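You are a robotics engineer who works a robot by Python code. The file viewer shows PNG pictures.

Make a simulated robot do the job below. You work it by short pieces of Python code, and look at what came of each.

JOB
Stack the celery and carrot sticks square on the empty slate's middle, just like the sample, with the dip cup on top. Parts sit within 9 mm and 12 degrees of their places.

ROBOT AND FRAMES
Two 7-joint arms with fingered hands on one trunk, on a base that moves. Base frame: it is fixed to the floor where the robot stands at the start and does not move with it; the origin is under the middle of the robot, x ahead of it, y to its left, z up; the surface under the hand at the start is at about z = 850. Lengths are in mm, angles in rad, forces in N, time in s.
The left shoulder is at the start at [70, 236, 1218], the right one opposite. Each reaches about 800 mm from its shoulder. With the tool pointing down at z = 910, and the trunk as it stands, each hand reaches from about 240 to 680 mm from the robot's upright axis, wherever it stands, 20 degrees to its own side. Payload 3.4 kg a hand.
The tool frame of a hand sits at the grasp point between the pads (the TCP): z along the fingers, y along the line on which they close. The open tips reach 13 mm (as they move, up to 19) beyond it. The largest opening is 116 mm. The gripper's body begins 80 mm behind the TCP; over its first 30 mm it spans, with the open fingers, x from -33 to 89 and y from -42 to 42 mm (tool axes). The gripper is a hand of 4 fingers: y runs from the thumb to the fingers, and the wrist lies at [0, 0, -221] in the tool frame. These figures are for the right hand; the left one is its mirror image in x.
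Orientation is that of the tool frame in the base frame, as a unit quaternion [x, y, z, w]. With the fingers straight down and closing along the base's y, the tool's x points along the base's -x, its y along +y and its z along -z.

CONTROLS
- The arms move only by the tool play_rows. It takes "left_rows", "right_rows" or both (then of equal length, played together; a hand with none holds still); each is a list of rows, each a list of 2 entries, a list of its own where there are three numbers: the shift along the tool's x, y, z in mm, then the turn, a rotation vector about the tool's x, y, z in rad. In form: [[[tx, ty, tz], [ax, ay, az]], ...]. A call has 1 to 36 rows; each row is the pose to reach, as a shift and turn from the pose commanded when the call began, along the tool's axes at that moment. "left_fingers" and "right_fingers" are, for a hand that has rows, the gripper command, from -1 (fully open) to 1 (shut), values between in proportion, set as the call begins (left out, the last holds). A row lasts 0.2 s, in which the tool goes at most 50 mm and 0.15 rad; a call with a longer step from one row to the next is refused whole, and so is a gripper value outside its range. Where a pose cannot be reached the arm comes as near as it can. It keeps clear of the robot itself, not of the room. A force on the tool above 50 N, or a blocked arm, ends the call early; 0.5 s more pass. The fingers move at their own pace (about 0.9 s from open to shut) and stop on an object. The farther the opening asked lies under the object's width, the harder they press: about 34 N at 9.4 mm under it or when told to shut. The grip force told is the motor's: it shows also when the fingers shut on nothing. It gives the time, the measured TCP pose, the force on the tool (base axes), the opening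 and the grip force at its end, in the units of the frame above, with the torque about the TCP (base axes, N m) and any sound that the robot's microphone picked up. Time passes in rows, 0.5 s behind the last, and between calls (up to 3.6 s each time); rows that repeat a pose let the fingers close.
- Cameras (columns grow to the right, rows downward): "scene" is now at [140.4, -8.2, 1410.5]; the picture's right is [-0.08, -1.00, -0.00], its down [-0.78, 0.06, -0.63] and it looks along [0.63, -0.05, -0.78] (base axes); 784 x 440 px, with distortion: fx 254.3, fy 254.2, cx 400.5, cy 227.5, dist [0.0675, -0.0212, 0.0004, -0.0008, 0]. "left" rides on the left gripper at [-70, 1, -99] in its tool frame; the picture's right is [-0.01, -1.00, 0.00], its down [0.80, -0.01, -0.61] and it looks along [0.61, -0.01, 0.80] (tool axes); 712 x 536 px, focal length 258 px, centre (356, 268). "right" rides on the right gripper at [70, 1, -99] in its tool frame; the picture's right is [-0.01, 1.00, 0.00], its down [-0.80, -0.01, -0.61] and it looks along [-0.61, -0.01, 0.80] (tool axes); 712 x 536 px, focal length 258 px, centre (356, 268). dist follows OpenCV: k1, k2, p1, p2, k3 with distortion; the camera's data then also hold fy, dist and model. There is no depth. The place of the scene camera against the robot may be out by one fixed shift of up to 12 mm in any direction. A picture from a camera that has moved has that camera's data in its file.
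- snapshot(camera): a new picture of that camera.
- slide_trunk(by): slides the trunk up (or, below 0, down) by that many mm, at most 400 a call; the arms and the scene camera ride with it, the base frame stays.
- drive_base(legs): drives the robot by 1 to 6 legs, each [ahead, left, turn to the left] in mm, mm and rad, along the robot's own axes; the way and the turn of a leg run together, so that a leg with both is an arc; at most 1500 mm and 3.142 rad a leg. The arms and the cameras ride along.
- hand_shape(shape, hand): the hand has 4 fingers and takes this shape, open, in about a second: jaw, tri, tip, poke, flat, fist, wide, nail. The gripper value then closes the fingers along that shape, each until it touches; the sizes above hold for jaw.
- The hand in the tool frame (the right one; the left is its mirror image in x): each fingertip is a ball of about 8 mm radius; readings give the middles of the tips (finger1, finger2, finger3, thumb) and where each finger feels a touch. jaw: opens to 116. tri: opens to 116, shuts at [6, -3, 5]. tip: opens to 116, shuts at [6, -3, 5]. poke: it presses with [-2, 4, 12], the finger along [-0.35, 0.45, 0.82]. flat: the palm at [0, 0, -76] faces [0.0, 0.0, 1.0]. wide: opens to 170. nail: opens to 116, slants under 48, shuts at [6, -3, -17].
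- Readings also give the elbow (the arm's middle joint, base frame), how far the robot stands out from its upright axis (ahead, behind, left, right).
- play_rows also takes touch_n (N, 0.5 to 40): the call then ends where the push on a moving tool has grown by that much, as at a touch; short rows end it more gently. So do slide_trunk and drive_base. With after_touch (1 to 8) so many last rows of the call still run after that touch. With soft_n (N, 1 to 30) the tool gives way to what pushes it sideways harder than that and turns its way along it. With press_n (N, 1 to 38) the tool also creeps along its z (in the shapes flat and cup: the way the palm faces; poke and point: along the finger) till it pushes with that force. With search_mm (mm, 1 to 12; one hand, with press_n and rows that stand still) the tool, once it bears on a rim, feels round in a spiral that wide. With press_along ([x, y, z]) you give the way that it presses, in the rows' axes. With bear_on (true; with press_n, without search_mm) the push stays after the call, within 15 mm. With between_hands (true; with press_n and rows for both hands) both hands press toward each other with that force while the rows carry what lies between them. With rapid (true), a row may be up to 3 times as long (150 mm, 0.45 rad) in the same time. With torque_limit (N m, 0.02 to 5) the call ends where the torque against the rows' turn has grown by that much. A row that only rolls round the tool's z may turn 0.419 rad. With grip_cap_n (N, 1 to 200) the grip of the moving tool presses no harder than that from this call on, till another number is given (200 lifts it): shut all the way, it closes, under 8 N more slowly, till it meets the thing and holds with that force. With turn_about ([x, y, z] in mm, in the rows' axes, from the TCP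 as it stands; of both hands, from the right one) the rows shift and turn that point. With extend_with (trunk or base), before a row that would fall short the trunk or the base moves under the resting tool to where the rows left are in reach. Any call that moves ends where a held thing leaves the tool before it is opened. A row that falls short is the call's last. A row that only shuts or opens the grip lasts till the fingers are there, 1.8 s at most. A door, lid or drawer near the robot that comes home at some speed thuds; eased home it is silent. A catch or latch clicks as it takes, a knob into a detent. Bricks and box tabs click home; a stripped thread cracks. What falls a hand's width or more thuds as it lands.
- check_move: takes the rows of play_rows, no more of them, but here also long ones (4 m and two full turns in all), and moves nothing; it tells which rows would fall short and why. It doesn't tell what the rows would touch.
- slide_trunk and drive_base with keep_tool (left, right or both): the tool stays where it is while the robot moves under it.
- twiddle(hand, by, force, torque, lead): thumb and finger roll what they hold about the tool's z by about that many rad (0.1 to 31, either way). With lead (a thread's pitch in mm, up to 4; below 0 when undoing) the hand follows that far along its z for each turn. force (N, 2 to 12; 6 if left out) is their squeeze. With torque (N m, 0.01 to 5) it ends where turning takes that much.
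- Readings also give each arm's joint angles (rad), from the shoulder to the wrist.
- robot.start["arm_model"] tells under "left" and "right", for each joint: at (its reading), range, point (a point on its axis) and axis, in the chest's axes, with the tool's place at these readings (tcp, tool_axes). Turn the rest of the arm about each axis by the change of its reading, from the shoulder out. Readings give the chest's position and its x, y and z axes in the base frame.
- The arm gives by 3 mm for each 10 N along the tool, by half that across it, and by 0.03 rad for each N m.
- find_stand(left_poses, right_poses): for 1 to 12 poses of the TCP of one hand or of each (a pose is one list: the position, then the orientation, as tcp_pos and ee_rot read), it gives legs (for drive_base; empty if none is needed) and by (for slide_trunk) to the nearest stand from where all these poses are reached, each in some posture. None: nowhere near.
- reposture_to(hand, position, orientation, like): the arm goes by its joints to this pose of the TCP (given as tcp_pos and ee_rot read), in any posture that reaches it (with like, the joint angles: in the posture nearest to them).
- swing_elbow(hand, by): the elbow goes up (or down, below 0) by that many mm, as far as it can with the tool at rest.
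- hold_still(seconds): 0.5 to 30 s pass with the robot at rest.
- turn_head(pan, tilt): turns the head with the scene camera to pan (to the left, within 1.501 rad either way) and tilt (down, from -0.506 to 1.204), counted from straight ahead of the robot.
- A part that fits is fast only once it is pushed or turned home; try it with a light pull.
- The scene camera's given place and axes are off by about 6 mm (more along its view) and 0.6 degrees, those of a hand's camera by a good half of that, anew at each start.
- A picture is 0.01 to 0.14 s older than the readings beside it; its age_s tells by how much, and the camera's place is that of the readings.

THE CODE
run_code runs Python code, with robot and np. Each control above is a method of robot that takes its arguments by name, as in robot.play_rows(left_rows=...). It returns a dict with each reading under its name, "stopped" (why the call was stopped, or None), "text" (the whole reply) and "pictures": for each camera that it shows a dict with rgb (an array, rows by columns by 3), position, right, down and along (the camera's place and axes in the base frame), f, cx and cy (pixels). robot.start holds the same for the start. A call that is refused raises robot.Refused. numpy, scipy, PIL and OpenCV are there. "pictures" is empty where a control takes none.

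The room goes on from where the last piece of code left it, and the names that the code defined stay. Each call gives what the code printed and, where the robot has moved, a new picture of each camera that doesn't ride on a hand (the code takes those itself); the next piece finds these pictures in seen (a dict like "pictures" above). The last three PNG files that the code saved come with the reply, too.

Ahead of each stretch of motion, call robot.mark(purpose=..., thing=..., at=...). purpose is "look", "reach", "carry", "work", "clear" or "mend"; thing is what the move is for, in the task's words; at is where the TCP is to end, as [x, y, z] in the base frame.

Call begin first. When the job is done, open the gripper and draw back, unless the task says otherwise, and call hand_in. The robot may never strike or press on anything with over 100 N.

Request:
begin()

```text
The code runs in /workdir/runs/start0.
time_s: 0.0
left_tcp_pos: [404.7, 76.4, 1100.7]
left_ee_rot: [0.0, 1.0, 0.0, -0.001]
left_wrist_force: [-0.6, -0.3, -0.7]
left_wrist_torque: [0.02, -0.03, -0.03]
left_grip_width: 115.7
left_gripper_force: 0.0
left_shape: jaw
left_fingertips: [[-18.3, 67.0, 4.3], [19.6, 65.9, 5.2], [18.8, -65.6, 4.6], [-18.6, -66.6, 4.8]]
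left_joint angles: [1.737, 0.578, -1.419, 1.902, -1.358, 1.751, -0.215]
left_elbow: [310.4, 362.5, 1264.5]
right_tcp_pos: [371.1, -273.8, 1113.7]
right_ee_rot: [0.001, 1.0, 0.001, 0.0]
right_wrist_force: [0.1, 0.3, -0.1]
right_wrist_torque: [-0.01, 0.01, 0.0]
right_grip_width: 115.7
right_gripper_force: 0.0
right_shape: jaw
right_fingertips: [[18.6, 66.0, 4.6], [-19.4, 65.9, 4.8], [-18.5, -66.3, 4.5], [18.3, -65.7, 4.6]]
right_joint angles: [-0.162, 2.211, 0.379, 2.161, -0.949, 1.36, 2.271]
right_elbow: [124.7, -446.9, 1383.1]
trunk travel left (down, up): [-725.0, 215.0]
robot x, y, heading: [-0.1, -1.4, -0.001]
stands out: [500.0, 263.0, 423.0, 528.0]
chest position: [1.8, -0.8, 1218.2]
chest axes: [[1.0, 0.0, -0.0023], [0.0, 1.0, 0.0007], [0.0023, -0.0007, 1.0]]
head pan, tilt: [-0.084, 0.888]
at 0 s; pictures: scene
```

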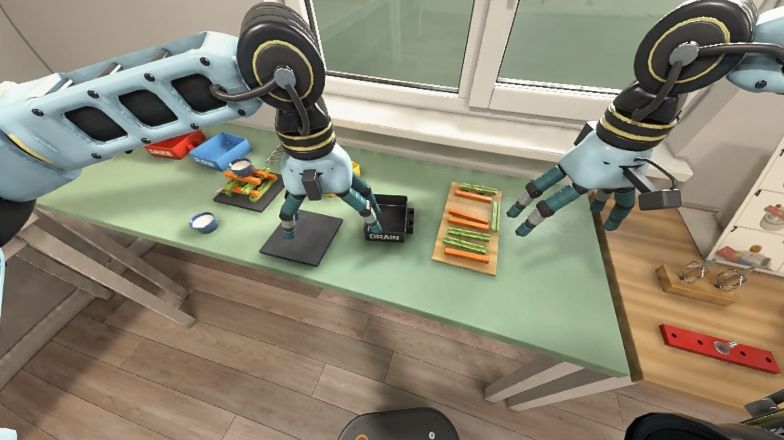

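```python
import numpy as np, cv2
from PIL import Image
print(robot.start.keys())
print({k:(v if k!='rgb' else v.shape) for k,v in robot.start['pictures']['scene'].items()})
S0=robot.start['pictures']['scene']
L0=robot.snapshot(camera='left')
print(L0['text'])
L0=L0['pictures']['left']
R0=robot.snapshot(camera='right')['pictures']['right']
for p in (L0,R0): print({k:(v if k!='rgb' else v.shape) for k,v in p.items()})
Image.fromarray(L0['rgb']).save('L0.png');Image.fromarray(R0['rgb']).save('R0.png')
def crop(p,x0,y0,x1,y1,s,name):
    im=Image.fromarray(p['rgb'] if isinstance(p,dict) else p).crop((x0,y0,x1,y1)).resize((int((x1-x0)*s),int((y1-y0)*s)),Image.BICUBIC); im.save(name); return im
crop(S0,170,120,530,300,4,'S0.png')
```

```text
dict_keys(['stopped', 'text', 'time_s', 'left_tcp_pos', 'left_ee_rot', 'left_wrist_force', 'left_wrist_torque', 'left_grip_width', 'left_gripper_force', 'left_shape', 'left_fingertips', 'left_joint angles', 'left_elbow', 'right_tcp_pos', 'right_ee_rot', 'right_wrist_force', 'right_wrist_torque', 'right_grip_width', 'right_gripper_force', 'right_shape', 'right_fingertips', 'right_joint angles', 'right_elbow', 'trunk travel left (down, up)', 'robot x, y, heading', 'stands out', 'chest position', 'chest axes', 'head pan, tilt', 'pictures', 'arm_model'])
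{'position': array([ 140.4,   -8.2, 1410.5]), 'right': array([-8.280e-02, -9.966e-01, -5.000e-04]), 'down': array([-0.7753,  0.0647, -0.6282]), 'along': array([ 0.6261, -0.0517, -0.778 ]), 'f': 254.3, 'cx': 400.5, 'cy': 227.5, 'fy': 254.2, 'dist': array([ 0.0675, -0.0212,  0.0004, -0.0008,  0.    ]), 'model': 'radial', 'age_s': 0.03, 'rgb': (440, 784, 3)}
taken
{'position': array([ 476.8,   77. , 1200.2]), 'right': array([ 9.6e-03, -1.0e+00,  9.0e-04]), 'down': array([-0.7948, -0.0071,  0.6069]), 'along': array([-0.6069, -0.0065, -0.7947]), 'f': 257.8, 'cx': 356.0, 'cy': 268.0, 'age_s': 0.033, 'rgb': (536, 712, 3)}
{'position': array([ 300.8, -274.3, 1214.1]), 'right': array([0.0102, 1.    , 0.0022]), 'down': array([ 0.7952, -0.0094,  0.6062]), 'along': array([ 0.6062, -0.0044, -0.7953]), 'f': 257.8, 'cx': 356.0, 'cy': 268.0, 'age_s': 0.033, 'rgb': (536, 712, 3)}
at 0 s; pictures: L0.png, R0.png, S0.png
```

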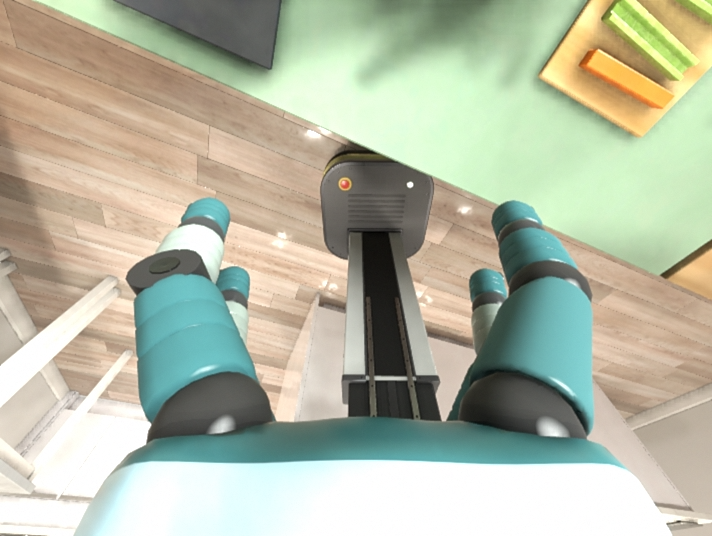

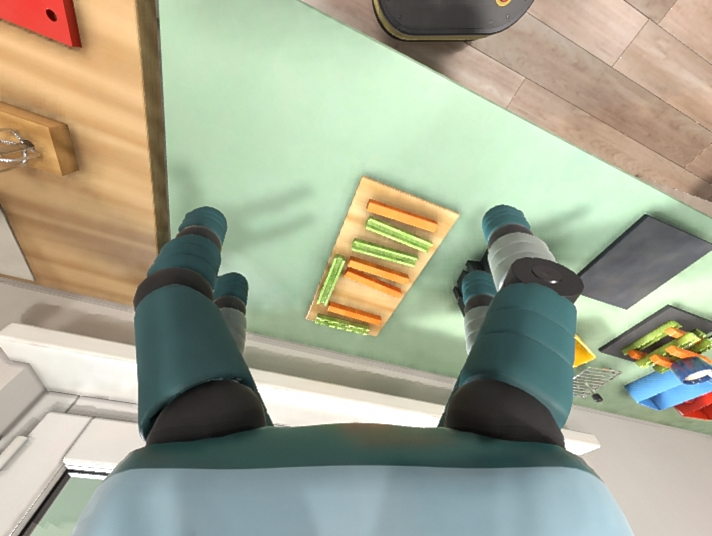

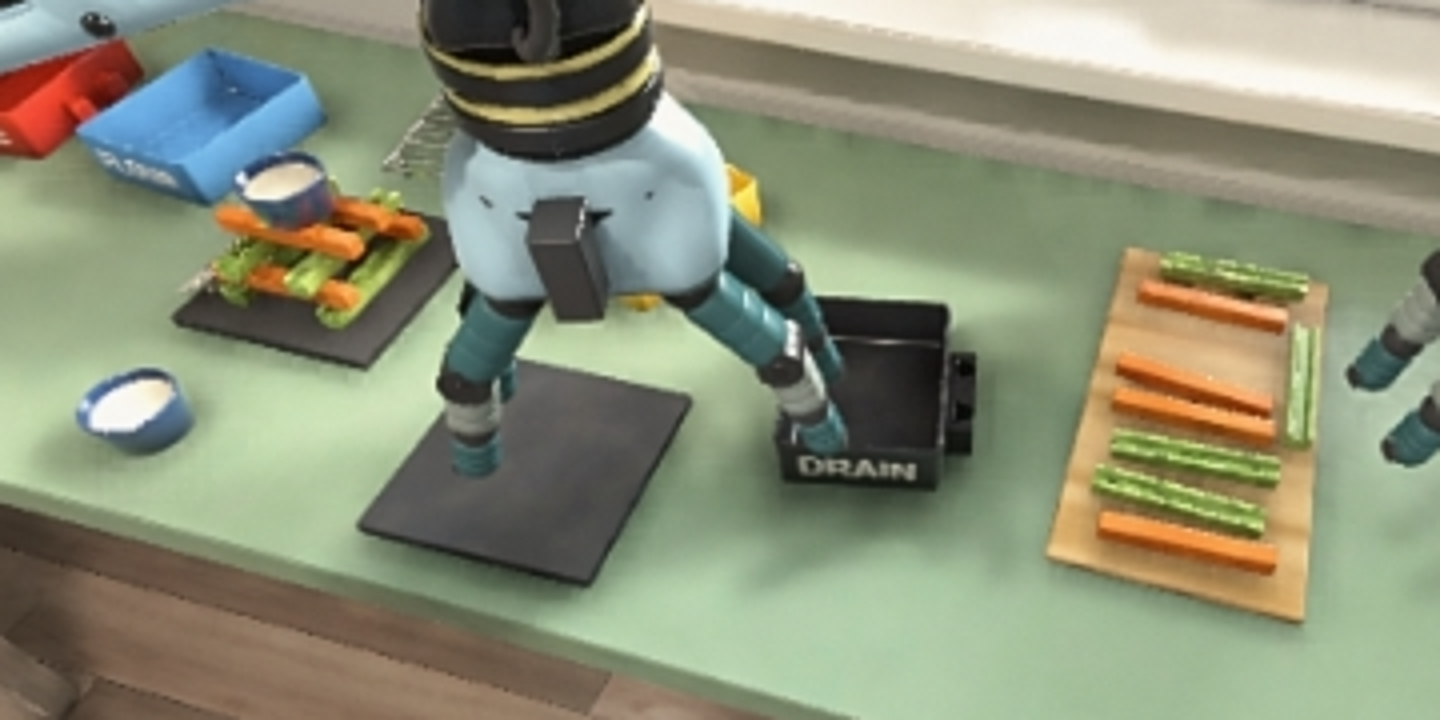

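```python
def proj(p,P):
    P=np.asarray(P,float); d=P-p['position']
    x=d@p['right']; y=d@p['down']; z=d@p['along']
    x=x/z;y=y/z
    if 'dist' in p and p['dist'] is not None:
        k1,k2,p1,p2,k3=p['dist']; r2=x*x+y*y
        rad=1+k1*r2+k2*r2*r2+k3*r2**3
        x,y=x*rad+2*p1*x*y+p2*(r2+2*x*x), y*rad+p1*(r2+2*y*y)+2*p2*x*y
    return np.stack([p['cx']+p['f']*x,p['cy']+p.get('fy',p['f'])*y],-1)
def ray(p,u,v):
    x=(u-p['cx'])/p['f'];y=(v-p['cy'])/p.get('fy',p['f'])
    if 'dist' in p and p['dist'] is not None:
        q=cv2.undistortPoints(np.array([[[x,y]]],float),np.eye(3),np.array(p['dist'],float))[0,0]; x,y=q
    d=p['along']+x*p['right']+y*p['down']; return d/np.linalg.norm(d)
def hit(p,u,v,z):
    d=ray(p,u,v); return p['position']+d*(z-p['position'][2])/d[2]
def tri(obs):
    A=np.zeros((3,3));b=np.zeros(3)
    for p,u,v in obs:
        d=ray(p,u,v);M=np.eye(3)-np.outer(d,d);A+=M;b+=M@p['position']
    X=np.linalg.solve(A,b)
    return X,[np.round(proj(p,X)-[u,v],1) for p,u,v in obs]
def top(p,x0,x1,y0,y1,z,s,name=None,grid=50):
    # up = +x, left=+y
    H=int((x1-x0)*s);W=int((y1-y0)*s)
    xs=x1-(np.arange(H)+.5)/s; ys=y1-(np.arange(W)+.5)/s
    P=np.stack(list(np.meshgrid(xs,ys,indexing='ij'))+[np.full((H,W),z)],-1)
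    uv=proj(p,P).astype(np.float32)
    im=cv2.remap(p['rgb'],uv[...,0],uv[...,1],cv2.INTER_CUBIC)
    im=np.ascontiguousarray(im)
    if grid:
        for x in np.arange(np.ceil(x0/grid)*grid,x1,grid):
            r=int((x1-x)*s); cv2.line(im,(0,r),(12,r),(255,0,0),1); cv2.putText(im,str(int(x)),(14,r+4),0,0.4,(255,0,0),1)
            for y in np.arange(np.ceil(y0/grid)*grid,y1,grid):
                cv2.drawMarker(im,(int((y1-y)*s),r),(255,0,255),0,5,1)
        for y in np.arange(np.ceil(y0/grid)*grid,y1,grid):
            c=int((y1-y)*s); cv2.line(im,(c,0),(c,12),(255,0,0),1); cv2.putText(im,str(int(y)),(c-12,24),0,0.4,(255,0,0),1)
    if name: Image.fromarray(im).save(name)
    return im
top(S0,250,850,-400,650,855,1.4,'a.png')
top(R0,250,850,-400,650,855,1.4,'b.png')
crop(R0,560,180,712,430,5,'c.png')
print(robot.start['arm_model'])
```

```text
{'left': {'at': [1.73678, 0.57701, -1.41913, 1.90293, -1.35856, 1.75144, -0.2145], 'range': [[-1.15192, 2.96706], [-0.40143, 2.56563], [-2.56563, 2.56563], [0.03491, 2.51327], [-2.86234, 2.86234], [-2.00713, 2.00713], [-3.00197, 3.00197]], 'point': [[67.2, 170.0, 0.1], [67.2, 236.9, 0.1], [135.0, 281.7, 11.6], [307.7, 362.4, 45.3], [355.1, 276.1, 68.9], [398.3, 77.8, 106.3], [398.5, 77.7, 51.3]], 'axis': [[0.0, -1.0, 0.0007], [-0.1675, 0.0006, 0.9859], [-0.8262, -0.5456, -0.14], [0.2468, -0.1273, -0.9607], [-0.2094, 0.9609, -0.1811], [0.9769, 0.2135, 0.0035], [-0.0037, 0.0007, 1.0]], 'slides': [False, False, False, False, False, False, False], 'tcp': [399.1, 77.6, -115.2], 'tool_axes': [[-1.0, -0.0007, -0.0037], [-0.0007, 1.0, -0.0007], [0.0037, -0.0007, -1.0]]}, 'right': {'at': [-0.16144, 2.21098, 0.37943, 2.16107, -0.94928, 1.35891, 2.27137], 'range': [[-1.15192, 2.96706], [-0.40143, 2.56563], [-2.56563, 2.56563], [0.03491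, 2.51327], [-2.86234, 2.86234], [-2.00713, 2.00713], [-3.00197, 3.00197]], 'point': [[67.2, -168.4, 0.4], [67.2, -235.3, 0.4], [74.9, -301.1, 48.8], [120.7, -448.2, 166.0], [211.0, -402.6, 162.3], [365.5, -272.6, 119.5], [365.7, -272.6, 64.5]], 'axis': [[0.0, -1.0, 0.0007], [-0.9874, 0.0001, 0.1585], [0.0947, -0.8016, 0.5903], [-0.2475, 0.5554, 0.7939], [0.7484, 0.63, -0.2073], [-0.6444, 0.7647, -0.0025], [0.0039, 0.0, -1.0]], 'slides': [False, False, False, False, False, False, False], 'tcp': [366.3, -272.6, -101.9], 'tool_axes': [[-1.0, 0.0003, -0.0039], [0.0003, 1.0, 0.0], [0.0039, 0.0, -1.0]]}}
at 0 s; pictures: a.png, b.png, c.png
```

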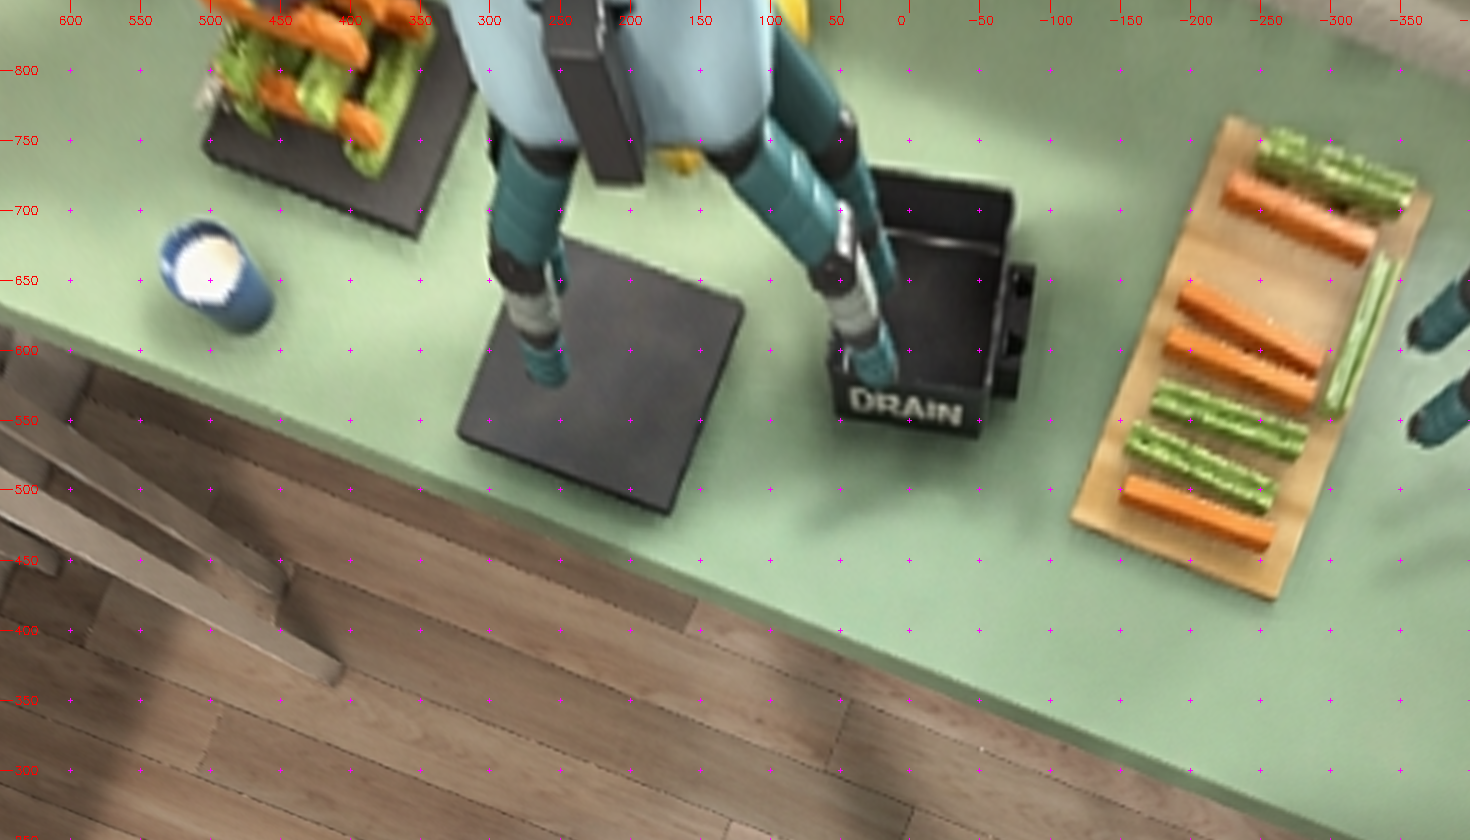

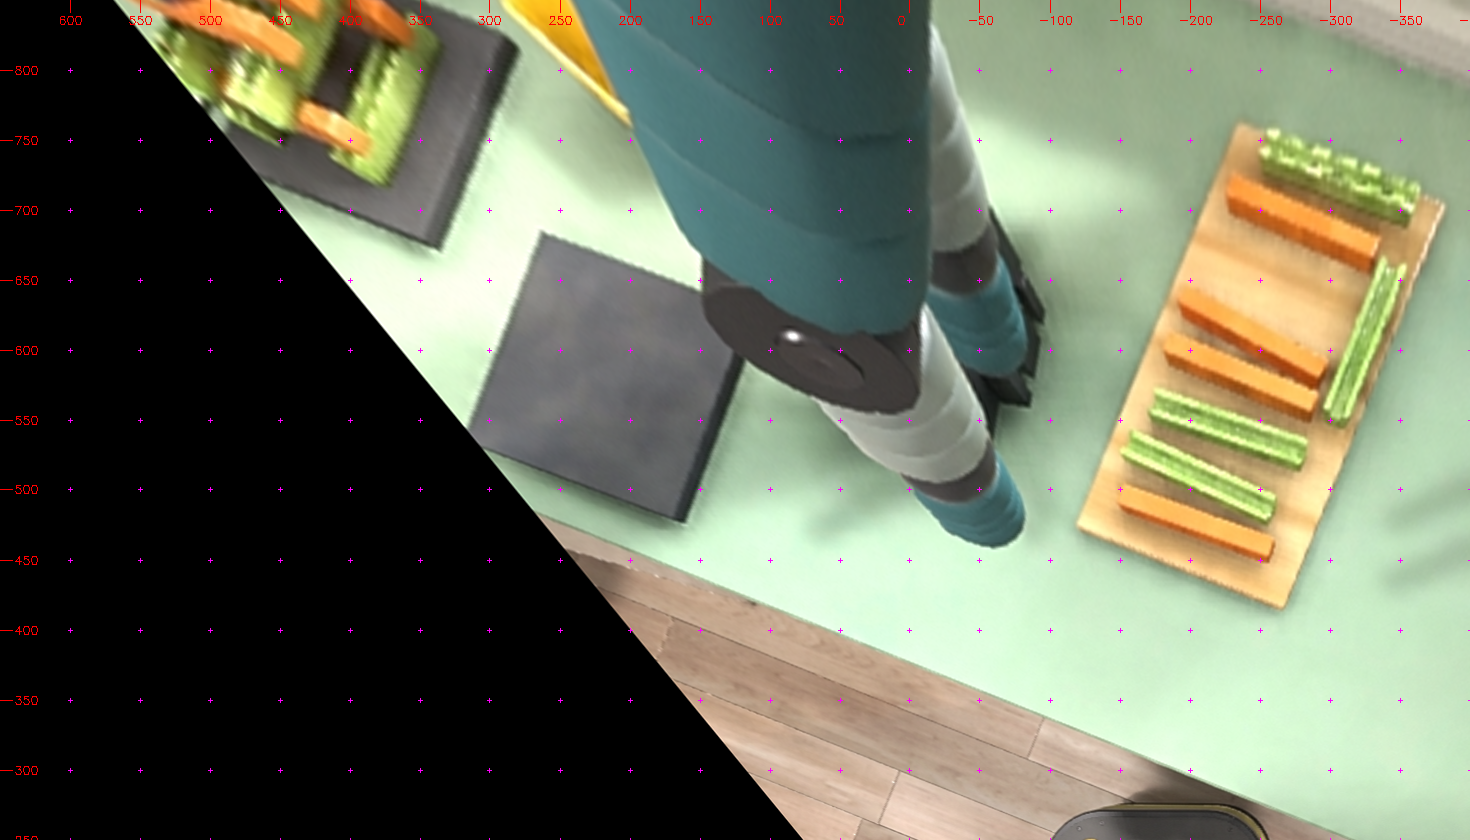

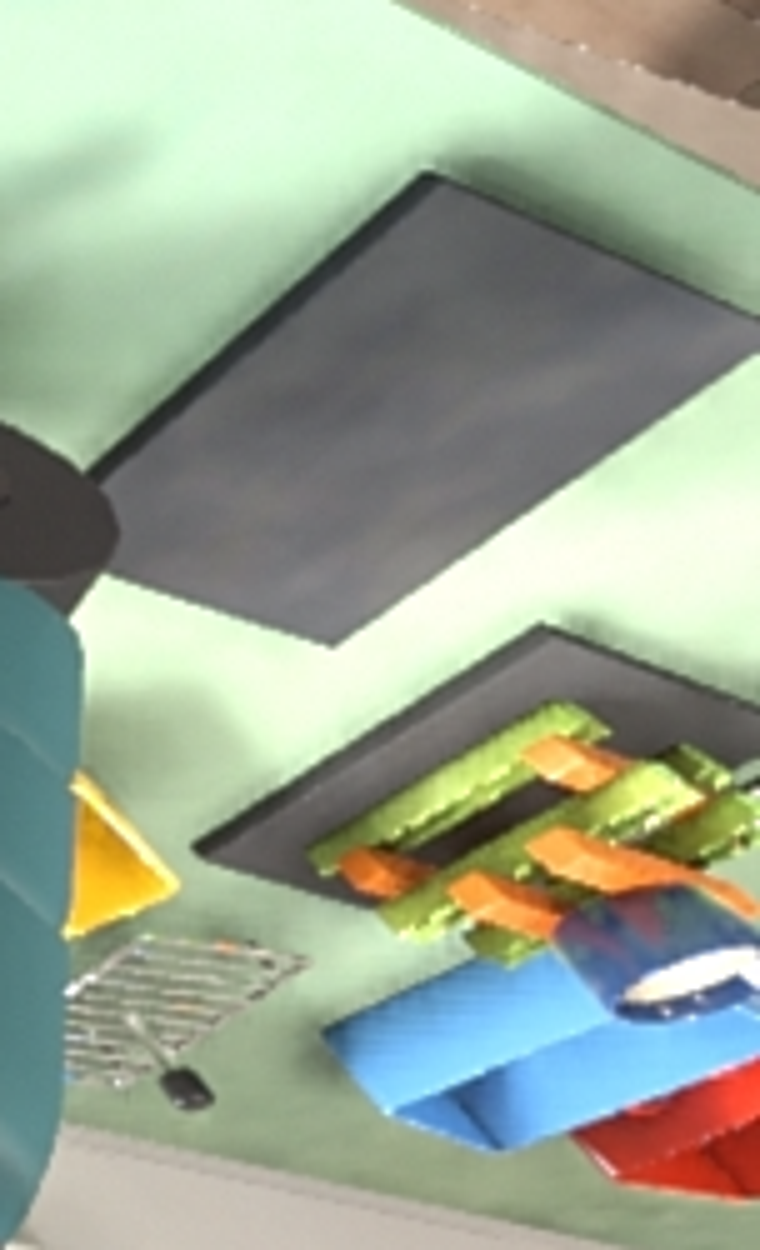

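```python
print(tri([(S0,432,435),(L0,409.5,185)]))
print(tri([(S0,361,438),(L0,344.5,184)]))
zb=tri([(S0,432,435),(L0,409.5,185)])[0][2]
for uv in [(375,160),(375,232),(348,232),(402,232),(322,200),(433,200)]: print(uv,hit(L0,*uv,zb).round())
print(hit(S0,398,408,zb))
# column: intersect with plane x=const
x0=hit(L0,375,232,zb)[0]
for uv in [(343,378),(438,378),(390,420)]:
    d=ray(L0,*uv); print(uv,(L0['position']+d*(x0-L0['position'][0])/d[0]).round())
from scipy.spatial.transform import Rotation as Rot
def Rdown(yaw):
    # tool x points along base heading 'yaw' (deg), z down
    a=np.radians(yaw); x=np.array([np.cos(a),np.sin(a),0]); z=np.array([0,0,-1.]); return np.stack([x,np.cross(z,x),z],1)
def pose(p,R): return list(map(float,p))+list(map(float,Rot.from_matrix(R).as_quat()))
print(pose([0,0,0],Rdown(180)))
# table legs
for uv in [(487,400),(510,408),(630,383),(190,325),(188,295),(108,297)]: print(uv,hit(S0,*uv,0).round())
crop(S0,0,180,400,440,3,'a.png');crop(S0,400,280,784,440,3,'b.png')
```

```text
(array([ 145.77120969, -119.92203123,  264.08455156]), [array([ 0.9, -0.5]), array([-0.9,  0.3])])
(array([157.83838216, 117.76294337, 294.15419829]), [array([ 1.2, -0.5]), array([-1.1,  0.3])])
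(375, 160) [233.   8. 264.]
(375, 232) [-50.  -7. 264.]
(348, 232) [-51. 104. 264.]
(402, 232) [ -49. -119.  264.]
(322, 200) [ 86. 202. 264.]
(433, 200) [  90. -220.  264.]
[226.91503389  -6.17357025 264.08455156]
(343, 378) [-50. 100. 902.]
(438, 378) [ -50. -106.  901.]
(390, 420) [-50.   7. 986.]
[0.0, 0.0, 0.0, 6.123233995736766e-17, 1.0, 0.0, 0.0]
(487, 400) [ 245. -409.    0.]
(510, 408) [ 210. -501.   -0.]
(630, 383) [  266. -1084.     0.]
(190, 325) [ 709. 1060.    0.]
(188, 295) [ 884. 1144.    0.]
(108, 297) [ 914. 1571.    0.]
at 0 s; pictures: a.png, b.png
```

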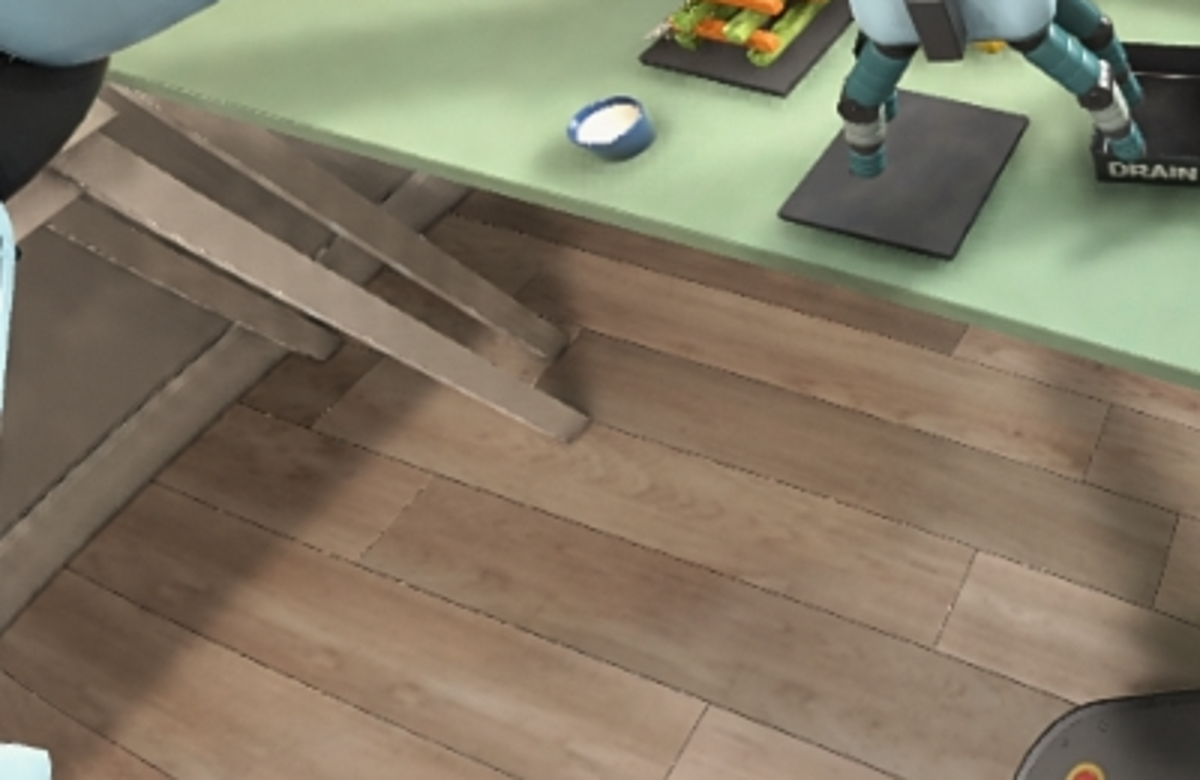

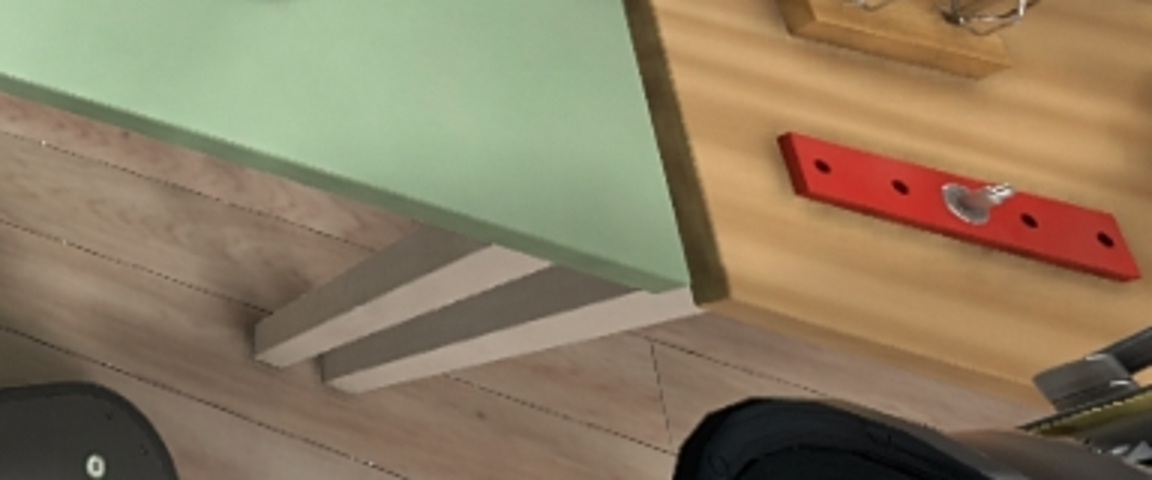

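```python
from scipy.spatial.transform import Slerp
last=dict(robot.start)
def cur(h): return np.array(last[h+'_tcp_pos'],float), Rot.from_quat(last[h+'_ee_rot']).as_matrix()
def rel(h,p,R):
    p0,R0_=cur(h)
    return [list(map(float,R0_.T@(np.array(p,float)-p0))), list(map(float,Rot.from_matrix(R0_.T@R).as_rotvec()))]
tg={'far':([728,-303,868],247),'near':([480,-205,868],249),'side':([605,-322,868],158),'slateU':([585,250,870],160),'slateV':([615,212,890],250),'slateUhi':([585,250,1000],160),'slateVhi':([615,212,1000],250),'farhi':([728,-303,990],247)}
print(robot.find_stand(right_poses=[pose(p,Rdown(y)) for p,y in tg.values()],left_poses=[pose([630,480,880],Rdown(339)),pose([585,220,950],Rdown(300))]))
for st in [(180,90),(200,80)]:
    print(st)
    for k,(p,y) in tg.items():
        q=np.array(p)-[st[0],st[1],0]
        r=robot.check_move(right_rows=[rel('right',q,Rdown(y))])
        print(k,r['text'][:300])
```

```text
{'stopped': None, 'text': 'legs: [[300.0, 225.0, 0.0]]\nby: 0.0', 'legs': [[300.0, 225.0, 0.0]], 'by': 0.0, 'pictures': {}}
(180, 90)
far right hand would fall short: row 1 (row 1: joint 1, 2 at its end (1 is at the shoulder); short by 16.0 mm and 0.052 rad; another posture of the arm reaches the last pose; with extend_with the robot looks for a place from which the rows are in reach)
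right fingertips at the last pose, as now bent (ba
near every row is in reach
right fingertips at the last pose, as now bent (base frame): [[231.0, -289.0, 864.0], [244.0, -254.0, 864.0], [368.0, -301.0, 864.0], [354.0, -336.0, 864.0]]
side every row is in reach
right fingertips at the last pose, as now bent (base frame): [[432.0, -343.0, 864.0], [467.0, -358.0, 864.0], [418.0, -480.0, 864.0], [382.0, -466.0, 864.0]]
slateU right hand would fall short: row 1 (row 1: joint 2, 7 at its end (1 is at the shoulder); short by 293.0 mm and 0.209 rad; no clear posture reaches the last pose from here; it does with the base 100.0 mm ahead and 0.0 to the left; it does with the tool turned by [0.489, -0.175, 0.0] rad about the bas
slateV right hand would fall short: row 1 (row 1: joint 1, 2 at its end (1 is at the shoulder); short by 240.0 mm and 0.646 rad; the last pose is in reach with the trunk moved by 100.0 mm; with extend_with the robot looks for a place from which the rows are in reach)
right fingertips at the last pose, as n
slateUhi right hand would fall short: row 1 (row 1: joint 2, 7 at its end (1 is at the shoulder); short by 254.0 mm and 0.192 rad; no clear posture reaches the last pose from here; it does with the base 100.0 mm ahead and 0.0 to the left; it does with the tool turned by [0.227, -0.471, 0.0] rad about the bas
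slateVhi right hand would fall short: row 1 (row 1: joint 1, 2 at its end (1 is at the shoulder); short by 209.0 mm and 0.611 rad; the last pose is in reach with the trunk moved by 200.0 mm; with extend_with the robot looks for a place from which the rows are in reach)
right fingertips at the last pose, as n
farhi every row is in reach
right fingertips at the last pose, as now bent (base frame): [[479.0, -384.0, 986.0], [494.0, -349.0, 986.0], [616.0, -401.0, 986.0], [601.0, -436.0, 986.0]]
(200, 80)
far every row is in reach
right fingertips at the last pose, as now bent (base frame): [[459.0, -374.0, 864.0], [474.0, -339.0, 864.0], [596.0, -391.0, 864.0], [581.0, -426.0, 864.0]]
near every row is in reach
right fingertips at the last pose, as now bent (base frame): [[211.0, -279.0, 864.0], [224.0, -244.0, 864.0], [348.0, -291.0, 864.0], [334.0, -326.0, 864.0]]
side every row is in reach
right fingertips at the last pose, as now bent (base frame): [[412.0, -333.0, 864.0], [447.0, -348.0, 864.0], [398.0, -470.0, 864.0], [362.0, -456.0, 864.0]]
slateU right hand would fall short: row 1 (row 1: joint 2, 7 at its end (1 is at the shoulder); short by 305.0 mm and 0.209 rad; no clear posture reaches the last pose from here; it does with the base 100.0 mm ahead and 0.0 to the left; it does with the tool turned by [0.105, -0.244, 0.0] rad about the bas
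slateV right hand would fall short: row 1 (row 1: joint 1, 2 at its end (1 is at the shoulder); short by 245.0 mm and 0.646 rad; the last pose is in reach with the trunk moved by 100.0 mm; with extend_with the robot looks for a place from which the rows are in reach)
right fingertips at the last pose, as n
slateUhi right hand would fall short: row 1 (row 1: joint 2, 7 at its end (1 is at the shoulder); short by 263.0 mm and 0.209 rad; no clear posture reaches the last pose from here; it does with the base 100.0 mm ahead and 0.0 to the left; it does with the tool turned by [0.105, -0.244, 0.0] rad about the bas
slateVhi right hand would fall short: row 1 (row 1: joint 1, 2 at its end (1 is at the shoulder); short by 213.0 mm and 0.611 rad; the last pose is in reach with the trunk moved by 200.0 mm; with extend_with the robot looks for a place from which the rows are in reach)
right fingertips at the last pose, as n
farhi every row is in reach
right fingertips at the last pose, as now bent (base frame): [[459.0, -374.0, 986.0], [474.0, -339.0, 986.0], [596.0, -391.0, 986.0], [581.0, -426.0, 986.0]]
at 0 s; pictures: scene
```

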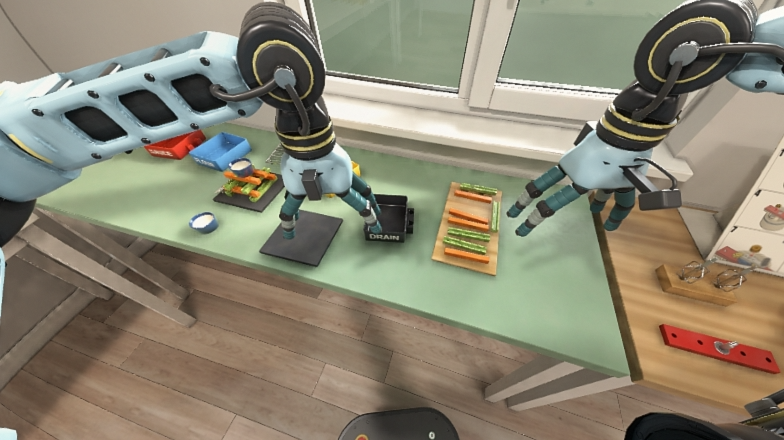

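```python
from scipy.optimize import least_squares
AM=robot.start['arm_model']
def fk(h,q,full=False):
    m=AM[h]; R=np.eye(3); t=np.zeros(3); pts=[]
    for i in range(7):
        a=np.array(m['axis'][i]); a=a/np.linalg.norm(a); p=np.array(m['point'][i])
        pts.append(R@p+t)
        Ri=Rot.from_rotvec(a*(q[i]-m['at'][i])).as_matrix()
        t=t+R@(p-Ri@p); R=R@Ri
    P=R@np.array(m['tcp'])+t; Rt=R@np.array(m['tool_axes']).T
    return (P,Rt,pts) if full else (P,Rt)
CH=np.array([1.8,0,1218.2])
def ik(h,p,R,q0,w=0.5,elz=None):
    lo,hi=np.array(AM[h]['range']).T
    def f(q):
        P,Rt,pts=fk(h,q,True)
        r=[P+CH-p,300*Rot.from_matrix(Rt@R.T).as_rotvec(),w*(q-q0)]
        if elz is not None: r.append([0.1*(pts[3][2]-elz)])
        return np.concatenate(r)
    s=least_squares(f,np.clip(q0,lo+1e-3,hi-1e-3),bounds=(lo,hi))
    P,Rt,pts=fk(h,s.x,True)
    return s.x,np.linalg.norm(P+CH-p),pts[3]+CH,np.minimum(s.x-lo,hi-s.x).min()
qn=np.array([1.2,0.6,1.2,1.6,-1.3,1.5,0.2])
print(fk('left',AM['left']['at']))
# mirror of the left posture
for sg in [(1,1,-1,1,-1,1,-1),(1,1,1,1,1,1,1),(1,1,-1,1,1,-1,-1),(1,1,1,1,-1,1,1)]:
    q=np.array(AM['left']['at'])*sg; P,Rt,pts=fk('right',q,True); print(sg,P.round(),pts[3].round(),Rt[:,2].round(2))
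```

```text
(array([ 399.1,   77.6, -115.2]), array([[-1.0e+00, -7.0e-04,  3.7e-03],
       [-7.0e-04,  1.0e+00, -7.0e-04],
       [-3.7e-03, -7.0e-04, -1.0e+00]]))
(1, 1, -1, 1, -1, 1, -1) [  75. -581. -170.] [ 277. -408.   41.] [ 0.1   0.15 -0.98]
(1, 1, 1, 1, 1, 1, 1) [ 399.  -76. -115.] [ 308. -361.   46.] [ 0. -0. -1.]
(1, 1, -1, 1, 1, -1, -1) [ 130. -654. -156.] [ 277. -408.   41.] [ 0.35 -0.18 -0.92]
(1, 1, 1, 1, -1, 1, 1) [ 294. -130.  294.] [ 308. -361.   46.] [-0.47 -0.24  0.85]
at 0 s; pictures: none, as the robot has not moved
```

```python
def Rz(d): return Rot.from_euler('z',d,degrees=True).as_matrix()
qn=np.array([1.3,0.58,-1.0,1.6,-1.36,1.5,-0.2])
def test(st,q0=qn,dz=0,h='right',T=None):
    print('stand',st,'dz',dz)
    for k,(p,y) in (T or tg).items():
        pl=Rz(-st[2])@(np.array(p)-[st[0],st[1],dz]); 
        q,e,el,mg=ik(h,pl,Rdown(y-st[2]),q0)
        print('  %-9s'%k,pl.round(),q.round(2),'err %.1f'%e,'elbow',el.round(),'margin %.2f'%mg)
test((200,80,0)); test((220,130,0)); test((220,130,-10)); test((220,130,0),np.array(AM['right']['at']))
```

```text
stand (200, 80, 0) dz 0
  far       [ 528. -383.  868.] [ 1.07  0.95 -1.22  1.27 -1.82  1.42  0.69] err 0.0 elbow [ 233. -442. 1141.] margin 0.58
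  near      [ 280. -285.  868.] [ 0.86  1.53 -1.41  2.45 -2.02  1.25  1.35] err 0.0 elbow [ 102. -507. 1197.] margin 0.07
  side      [ 405. -402.  868.] [ 0.91  1.4  -1.25  1.84 -1.76  1.28  2.4 ] err 0.0 elbow [ 132. -500. 1182.] margin 0.60
  slateU    [385. 170. 870.] [ 0.7  -0.4  -0.99  1.12 -2.73  1.79  3.  ] err 9.1 elbow [ 238. -106. 1044.] margin 0.00
  slateV    [415. 132. 890.] [ 1.17 -0.19 -1.45  1.15 -2.01  1.58  1.66] err 0.0 elbow [ 313. -155. 1119.] margin 0.21
  slateUhi  [ 385.  170. 1000.] [ 2.22 -0.4  -2.25  1.26 -0.5   1.03  3.  ] err 19.7 elbow [ 273. -108. 1351.] margin 0.00
  slateVhi  [ 415.  132. 1000.] [ 1.41 -0.18 -1.39  1.23 -1.79  1.72  1.73] err 0.0 elbow [ 331. -158. 1183.] margin 0.22
  farhi     [ 528. -383.  990.] [ 1.26  1.01 -1.15  1.38 -1.76  1.69  0.73] err 0.0 elbow [ 233. -453. 1179.] margin 0.31
stand (220, 130, 0) dz 0
  far       [ 508. -433.  868.] [ 1.04  1.06 -1.21  1.27 -1.78  1.39  0.59] err 0.0 elbow [ 210. -461. 1148.] margin 0.61
  near      [ 260. -335.  868.] [ 0.93  1.75 -1.53  2.45 -1.98  1.12  1.17] err 0.0 elbow [  54. -510. 1231.] margin 0.06
  side      [ 385. -452.  868.] [ 0.94  1.52 -1.32  1.8  -1.69  1.21  2.25] err 0.0 elbow [ 106. -507. 1200.] margin 0.71
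  slateU    [365. 120. 870.] [ 0.56 -0.29 -0.97  1.39 -2.81  1.93  3.  ] err 0.0 elbow [ 219. -135. 1011.] margin 0.00
  slateV    [395.  82. 890.] [ 1.08  0.02 -1.4   1.47 -2.07  1.67  1.73] err 0.0 elbow [ 314. -211. 1096.] margin 0.34
  slateUhi  [ 365.  120. 1000.] [ 2.42 -0.4  -2.31  1.51 -0.35  0.9   3.  ] err 4.1 elbow [ 243. -109. 1390.] margin 0.00
  slateVhi  [ 395.   82. 1000.] [ 1.36  0.02 -1.36  1.54 -1.79  1.77  1.82] err 0.0 elbow [ 338. -213. 1169.] margin 0.24
  farhi     [ 508. -433.  990.] [ 1.23  1.12 -1.13  1.38 -1.74  1.68  0.62] err 0.0 elbow [ 207. -471. 1184.] margin 0.33
stand (220, 130, -10) dz 0
  far       [ 575. -338.  868.] [ 1.17  0.71 -1.28  1.01 -1.83  1.43  0.5 ] err 0.0 elbow [ 280. -393. 1139.] margin 0.58
  near      [ 314. -285.  868.] [ 0.86  1.44 -1.34  2.33 -1.97  1.3   1.13] err 0.0 elbow [ 122. -503. 1182.] margin 0.18
  side      [ 458. -378.  868.] [ 0.91  1.19 -1.15  1.65 -1.82  1.39  2.22] err 0.0 elbow [ 176. -479. 1150.] margin 0.61
  slateU    [339. 182. 870.] [ 0.7  -0.4  -1.15  1.2  -2.64  1.81  3.  ] err 2.7 elbow [ 234. -104. 1042.] margin 0.00
  slateV    [375. 149. 890.] [ 1.14 -0.22 -1.48  1.24 -2.02  1.6   1.61] err 0.0 elbow [ 308. -148. 1114.] margin 0.18
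  slateUhi  [ 339.  182. 1000.] [ 2.24 -0.4  -2.13  1.37 -0.6   1.02  3.  ] err 18.3 elbow [ 268. -106. 1358.] margin 0.00
  slateVhi  [ 375.  149. 1000.] [ 1.41 -0.22 -1.41  1.32 -1.77  1.72  1.68] err 0.0 elbow [ 328. -149. 1182.] margin 0.19
  farhi     [ 575. -338.  990.] [ 1.36  0.78 -1.22  1.14 -1.79  1.68  0.55] err 0.0 elbow [ 280. -408. 1183.] margin 0.32
stand (220, 130, 0) dz 0
  far       [ 508. -433.  868.] [-1.15  2.4   0.29  1.27 -0.78  0.83  0.4 ] err 0.0 elbow [ 270. -413. 1279.] margin 0.00
  near      [ 260. -335.  868.] [-0.4   2.15 -0.39  2.45 -1.87  0.64  1.4 ] err 0.0 elbow [ 148. -470. 1338.] margin 0.06
  side      [ 385. -452.  868.] [-0.64  1.93  0.01  1.8  -1.38  0.88  2.24] err 0.0 elbow [ 150. -491. 1279.] margin 0.51
  slateU    [365. 120. 870.] [-1.15  2.57  0.91  2.08 -1.21  0.73  3.  ] err 174.5 elbow [ 297. -365. 1302.] margin 0.00
  slateV    [395.  82. 890.] [-1.15  2.57  0.98  2.17 -1.49  0.83  1.83] err 141.9 elbow [ 297. -364. 1303.] margin 0.00
  slateUhi  [ 365.  120. 1000.] [-1.15  2.57  1.18  2.01 -1.11  1.    3.  ] err 134.9 elbow [ 296. -362. 1308.] margin 0.00
  slateVhi  [ 395.   82. 1000.] [-1.15  2.57  1.24  2.11 -1.34  1.08  1.8 ] err 108.5 elbow [ 296. -362. 1310.] margin 0.00
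  farhi     [ 508. -433.  990.] [-0.89  2.21  0.5   1.38 -1.06  1.2   0.54] err 0.0 elbow [ 219. -447. 1309.] margin 0.26
at 0 s; pictures: none, as the robot has not moved
```

```python
tg={'far':([728,-303,868],247),'near':([480,-205,868],249),'nearhi':([480,-205,960],249),'side':([605,-322,868],338),'slateU':([595,255,870],340),'slateV':([618,208,890],250),'slateUhi':([595,255,970],340),'slateVhi':([618,208,980],250),'farhi':([728,-303,960],247)}
qn=np.array([1.2,0.58,-1.2,1.6,-1.8,1.5,0.5])
test((200,140,0)); test((210,150,-8)); test((190,130,-5))
test((200,140,0),h='left',T={'cuphi':([630,480,1000],339),'cup':([630,480,875],339),'look':([700,440,1040],335),'slate':([585,220,940],290),'slate2':([585,220,940],339)})
```

```text
stand (200, 140, 0) dz 0
  far       [ 528. -443.  868.] [ 1.09  0.98 -1.22  1.12 -1.78  1.4   0.51] err 0.0 elbow [ 229. -447. 1146.] margin 0.60
  near      [ 280. -345.  868.] [ 0.93  1.71 -1.49  2.37 -1.93  1.14  1.12] err 0.0 elbow [  63. -510. 1226.] margin 0.14
  nearhi    [ 280. -345.  960.] [ 1.12  1.85 -1.32  2.49 -1.65  1.36  1.03] err 0.0 elbow [  29. -506. 1246.] margin 0.02
  side      [ 405. -462.  868.] [ 0.96  1.46 -1.31  1.7  -1.68  1.24 -0.94] err 0.0 elbow [ 121. -504. 1192.] margin 0.77
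  slateU    [395. 115. 870.] [ 1.21 -0.1  -1.59  1.3  -1.92  1.49  0.19] err 0.0 elbow [ 321. -179. 1124.] margin 0.30
  slateV    [418.  68. 890.] [ 1.11  0.05 -1.39  1.42 -2.05  1.65  1.67] err 0.0 elbow [ 317. -219. 1101.] margin 0.36
  slateUhi  [395. 115. 970.] [ 1.4  -0.09 -1.48  1.4  -1.76  1.64  0.25] err 0.0 elbow [ 336. -184. 1175.] margin 0.32
  slateVhi  [418.  68. 980.] [ 1.32  0.05 -1.36  1.49 -1.84  1.75  1.74] err 0.0 elbow [ 337. -222. 1156.] margin 0.26
  farhi     [ 528. -443.  960.] [ 1.22  1.04 -1.17  1.23 -1.76  1.61  0.55] err 0.0 elbow [ 224. -459. 1175.] margin 0.40
stand (210, 150, -8) dz 0
  far       [ 576. -376.  868.] [ 1.18  0.74 -1.28  0.93 -1.81  1.42  0.43] err 0.0 elbow [ 277. -399. 1142.] margin 0.59
  near      [ 317. -314.  868.] [ 0.89  1.52 -1.37  2.3  -1.93  1.24  1.06] err 0.0 elbow [ 106. -507. 1196.] margin 0.22
  nearhi    [ 317. -314.  960.] [ 1.08  1.62 -1.24  2.41 -1.67  1.45  1.03] err 0.0 elbow [  86. -510. 1220.] margin 0.11
  side      [ 457. -412.  868.] [ 1.01  1.24 -1.28  1.59 -1.75  1.34 -0.98] err 0.0 elbow [ 171. -485. 1165.] margin 0.67
  slateU    [367. 158. 870.] [ 1.22 -0.25 -1.62  1.2  -1.9   1.48  0.11] err 0.0 elbow [ 310. -140. 1128.] margin 0.15
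  slateV    [396. 114. 890.] [ 1.14 -0.1  -1.44  1.33 -2.03  1.62  1.6 ] err 0.0 elbow [ 315. -180. 1109.] margin 0.30
  slateUhi  [367. 158. 970.] [ 1.41 -0.23 -1.51  1.31 -1.75  1.63  0.17] err 0.0 elbow [ 326. -144. 1179.] margin 0.17
  slateVhi  [396. 114. 980.] [ 1.34 -0.09 -1.4   1.4  -1.83  1.72  1.66] err 0.0 elbow [ 333. -182. 1163.] margin 0.29
  farhi     [ 576. -376.  960.] [ 1.31  0.81 -1.23  1.06 -1.8   1.61  0.48] err 0.0 elbow [ 274. -414. 1175.] margin 0.39
stand (190, 130, -5) dz 0
  far       [ 574. -384.  868.] [ 1.17  0.75 -1.27  0.93 -1.81  1.42  0.47] err 0.0 elbow [ 274. -402. 1142.] margin 0.59
  near      [ 318. -308.  868.] [ 0.88  1.5  -1.36  2.3  -1.93  1.26  1.13] err 0.0 elbow [ 110. -506. 1193.] margin 0.22
  nearhi    [ 318. -308.  960.] [ 1.08  1.59 -1.23  2.41 -1.67  1.46  1.1 ] err 0.0 elbow [  92. -509. 1217.] margin 0.11
  side      [ 453. -414.  868.] [ 1.    1.26 -1.28  1.61 -1.75  1.33 -0.93] err 0.0 elbow [ 167. -487. 1166.] margin 0.68
  slateU    [393. 160. 870.] [ 1.23 -0.29 -1.61  1.07 -1.89  1.47  0.07] err 0.0 elbow [ 308. -130. 1132.] margin 0.11
  slateV    [420. 115. 890.] [ 1.17 -0.13 -1.44  1.21 -2.01  1.59  1.57] err 0.0 elbow [ 317. -172. 1117.] margin 0.27
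  slateUhi  [393. 160. 970.] [ 1.42 -0.26 -1.5   1.18 -1.75  1.62  0.13] err 0.0 elbow [ 323. -137. 1182.] margin 0.14
  slateVhi  [420. 115. 980.] [ 1.36 -0.12 -1.39  1.29 -1.83  1.7   1.63] err 0.0 elbow [ 333. -175. 1168.] margin 0.28
  farhi     [ 574. -384.  960.] [ 1.31  0.82 -1.23  1.06 -1.8   1.61  0.51] err 0.0 elbow [ 271. -417. 1175.] margin 0.39
stand (200, 140, 0) dz 0
  cuphi     [ 430.  340. 1000.] [ 1.16  1.28 -1.1   1.93 -1.65  1.68  1.82] err 0.0 elbow [ 168.  492. 1190.] margin 0.32
  cup       [430. 340. 875.] [ 0.91  1.23 -1.18  1.85 -1.84  1.4   1.8 ] err 0.0 elbow [ 168.  485. 1155.] margin 0.61
  look      [ 500.  300. 1040.] [ 1.31  0.96 -1.1   1.63 -1.71  1.84  1.75] err 0.0 elbow [ 244.  447. 1185.] margin 0.17
  slate     [385.  80. 940.] [ 1.08  0.58 -1.25  2.02 -1.93  1.77  1.68] err 0.0 elbow [ 288.  365. 1111.] margin 0.24
  slate2    [385.  80. 940.] [ 0.93  0.53 -1.1   2.02 -2.03  1.88  2.49] err 0.0 elbow [ 277.  353. 1081.] margin 0.13
at 0 s; pictures: none, as the robot has not moved
```

```python
def upd(r,show=True):
    global last
    last.update({k:v for k,v in r.items() if k!='pictures'})
    if show:
        print('t',r.get('time_s'),'stopped',r['stopped'])
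        for h in ('left','right'):
            if h+'_tcp_pos' in r:
                R=Rot.from_quat(r[h+'_ee_rot']).as_matrix()
                print(' ',h,r[h+'_tcp_pos'],'yaw %.1f'%(np.degrees(np.arctan2(R[1,0],R[0,0]))%360),'z',R[:,2].round(3),'F',r.get(h+'_wrist_force'),'w',r.get(h+'_grip_width'),'g',r.get(h+'_gripper_force'),'q',np.round(r.get(h+'_joint angles'),2))
    return r
robot.mark(purpose='reach',thing='celery and carrot sticks',at=[555,-165,1114])
r=upd(robot.drive_base(legs=[[197,138,-0.07]]))
print(r['text'])
S1=robot.snapshot(camera='scene')['pictures']['scene']
L1=robot.snapshot(camera='left')['pictures']['left']
R1=robot.snapshot(camera='right')['pictures']['right']
Image.fromarray(L1['rgb']).save('L.png');Image.fromarray(R1['rgb']).save('R.png')
```

```text
t 2.5 stopped None
  left [613.4, 180.8, 1102.1] yaw 176.0 z [ 0.     0.002 -1.   ] F [0.0, -0.3, -0.3] w 115.7 g 0.1 q [ 1.74  0.58 -1.42  1.9  -1.36  1.75 -0.22]
  right [554.7, -166.4, 1114.4] yaw 176.0 z [-0.002  0.002 -1.   ] F [0.1, 0.2, 0.0] w 115.7 g 0.1 q [-0.16  2.21  0.38  2.16 -0.95  1.36  2.27]
time_s: 2.5
left_tcp_pos: [613.4, 180.8, 1102.1]
left_ee_rot: [0.035, 0.999, 0.001, 0.0]
left_wrist_force: [0.0, -0.3, -0.3]
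left_wrist_torque: [0.01, 0.01, -0.01]
left_grip_width: 115.7
left_gripper_force: 0.1
left_shape: jaw
left_fingertips: [[-18.3, 67.0, 4.3], [19.6, 65.9, 5.2], [18.8, -65.6, 4.6], [-18.6, -66.6, 4.8]]
left_joint angles: [1.737, 0.578, -1.419, 1.902, -1.358, 1.752, -0.215]
left_elbow: [538.7, 471.2, 1261.0]
right_tcp_pos: [554.7, -166.4, 1114.4]
right_ee_rot: [0.035, 0.999, 0.001, -0.001]
right_wrist_force: [0.1, 0.2, 0.0]
right_wrist_torque: [-0.01, 0.0, 0.02]
right_grip_width: 115.7
right_gripper_force: 0.1
right_shape: jaw
right_fingertips: [[18.6, 66.0, 4.6], [-19.4, 65.9, 4.8], [-18.5, -66.3, 4.5], [18.3, -65.7, 4.6]]
right_joint angles: [-0.161, 2.21, 0.379, 2.161, -0.948, 1.36, 2.271]
right_elbow: [296.3, -323.1, 1383.9]
trunk travel left (down, up): [-725.0, 215.0]
robot x, y, heading: [208.4, 134.0, -0.071]
stands out: [499.0, 263.0, 423.0, 528.0]
chest position: [205.3, 133.4, 1218.3]
chest axes: [[0.9975, -0.0711, -0.0016], [0.0711, 0.9975, 0.0009], [0.0015, -0.0011, 1.0]]
head pan, tilt: [-0.084, 0.888]
at 3 s; pictures: scene, L.png, R.png
```

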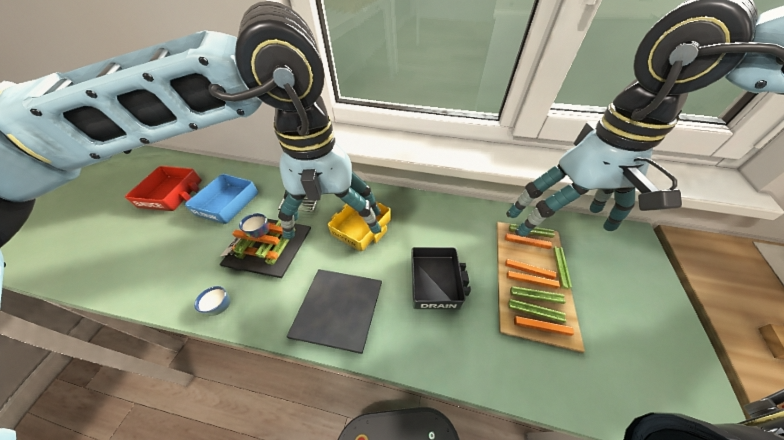

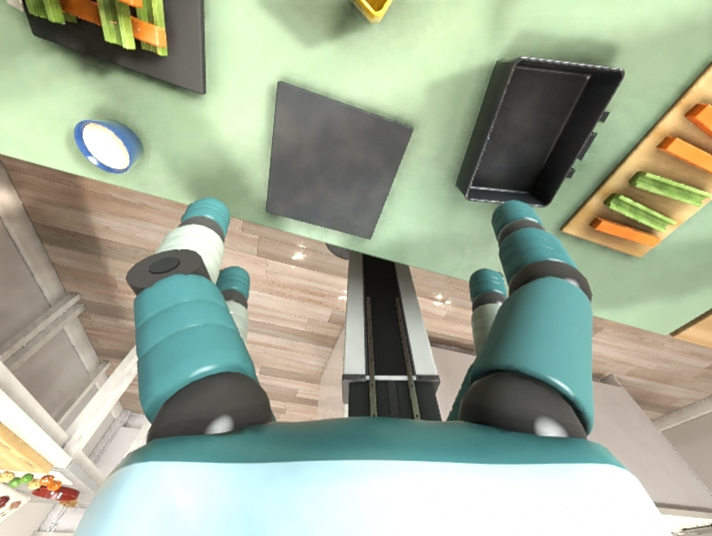

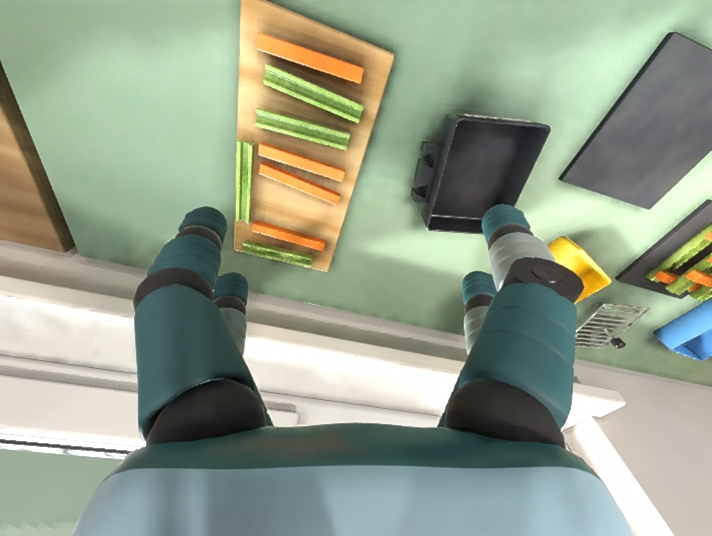

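```python
top(R1,400,790,-400,-90,872,3,'a.png')
crop(S1,180,195,400,360,6,'b.png')
crop(L1,0,0,440,260,3.3,'c.png')
```

```text
at 3 s; pictures: a.png, b.png, c.png
```

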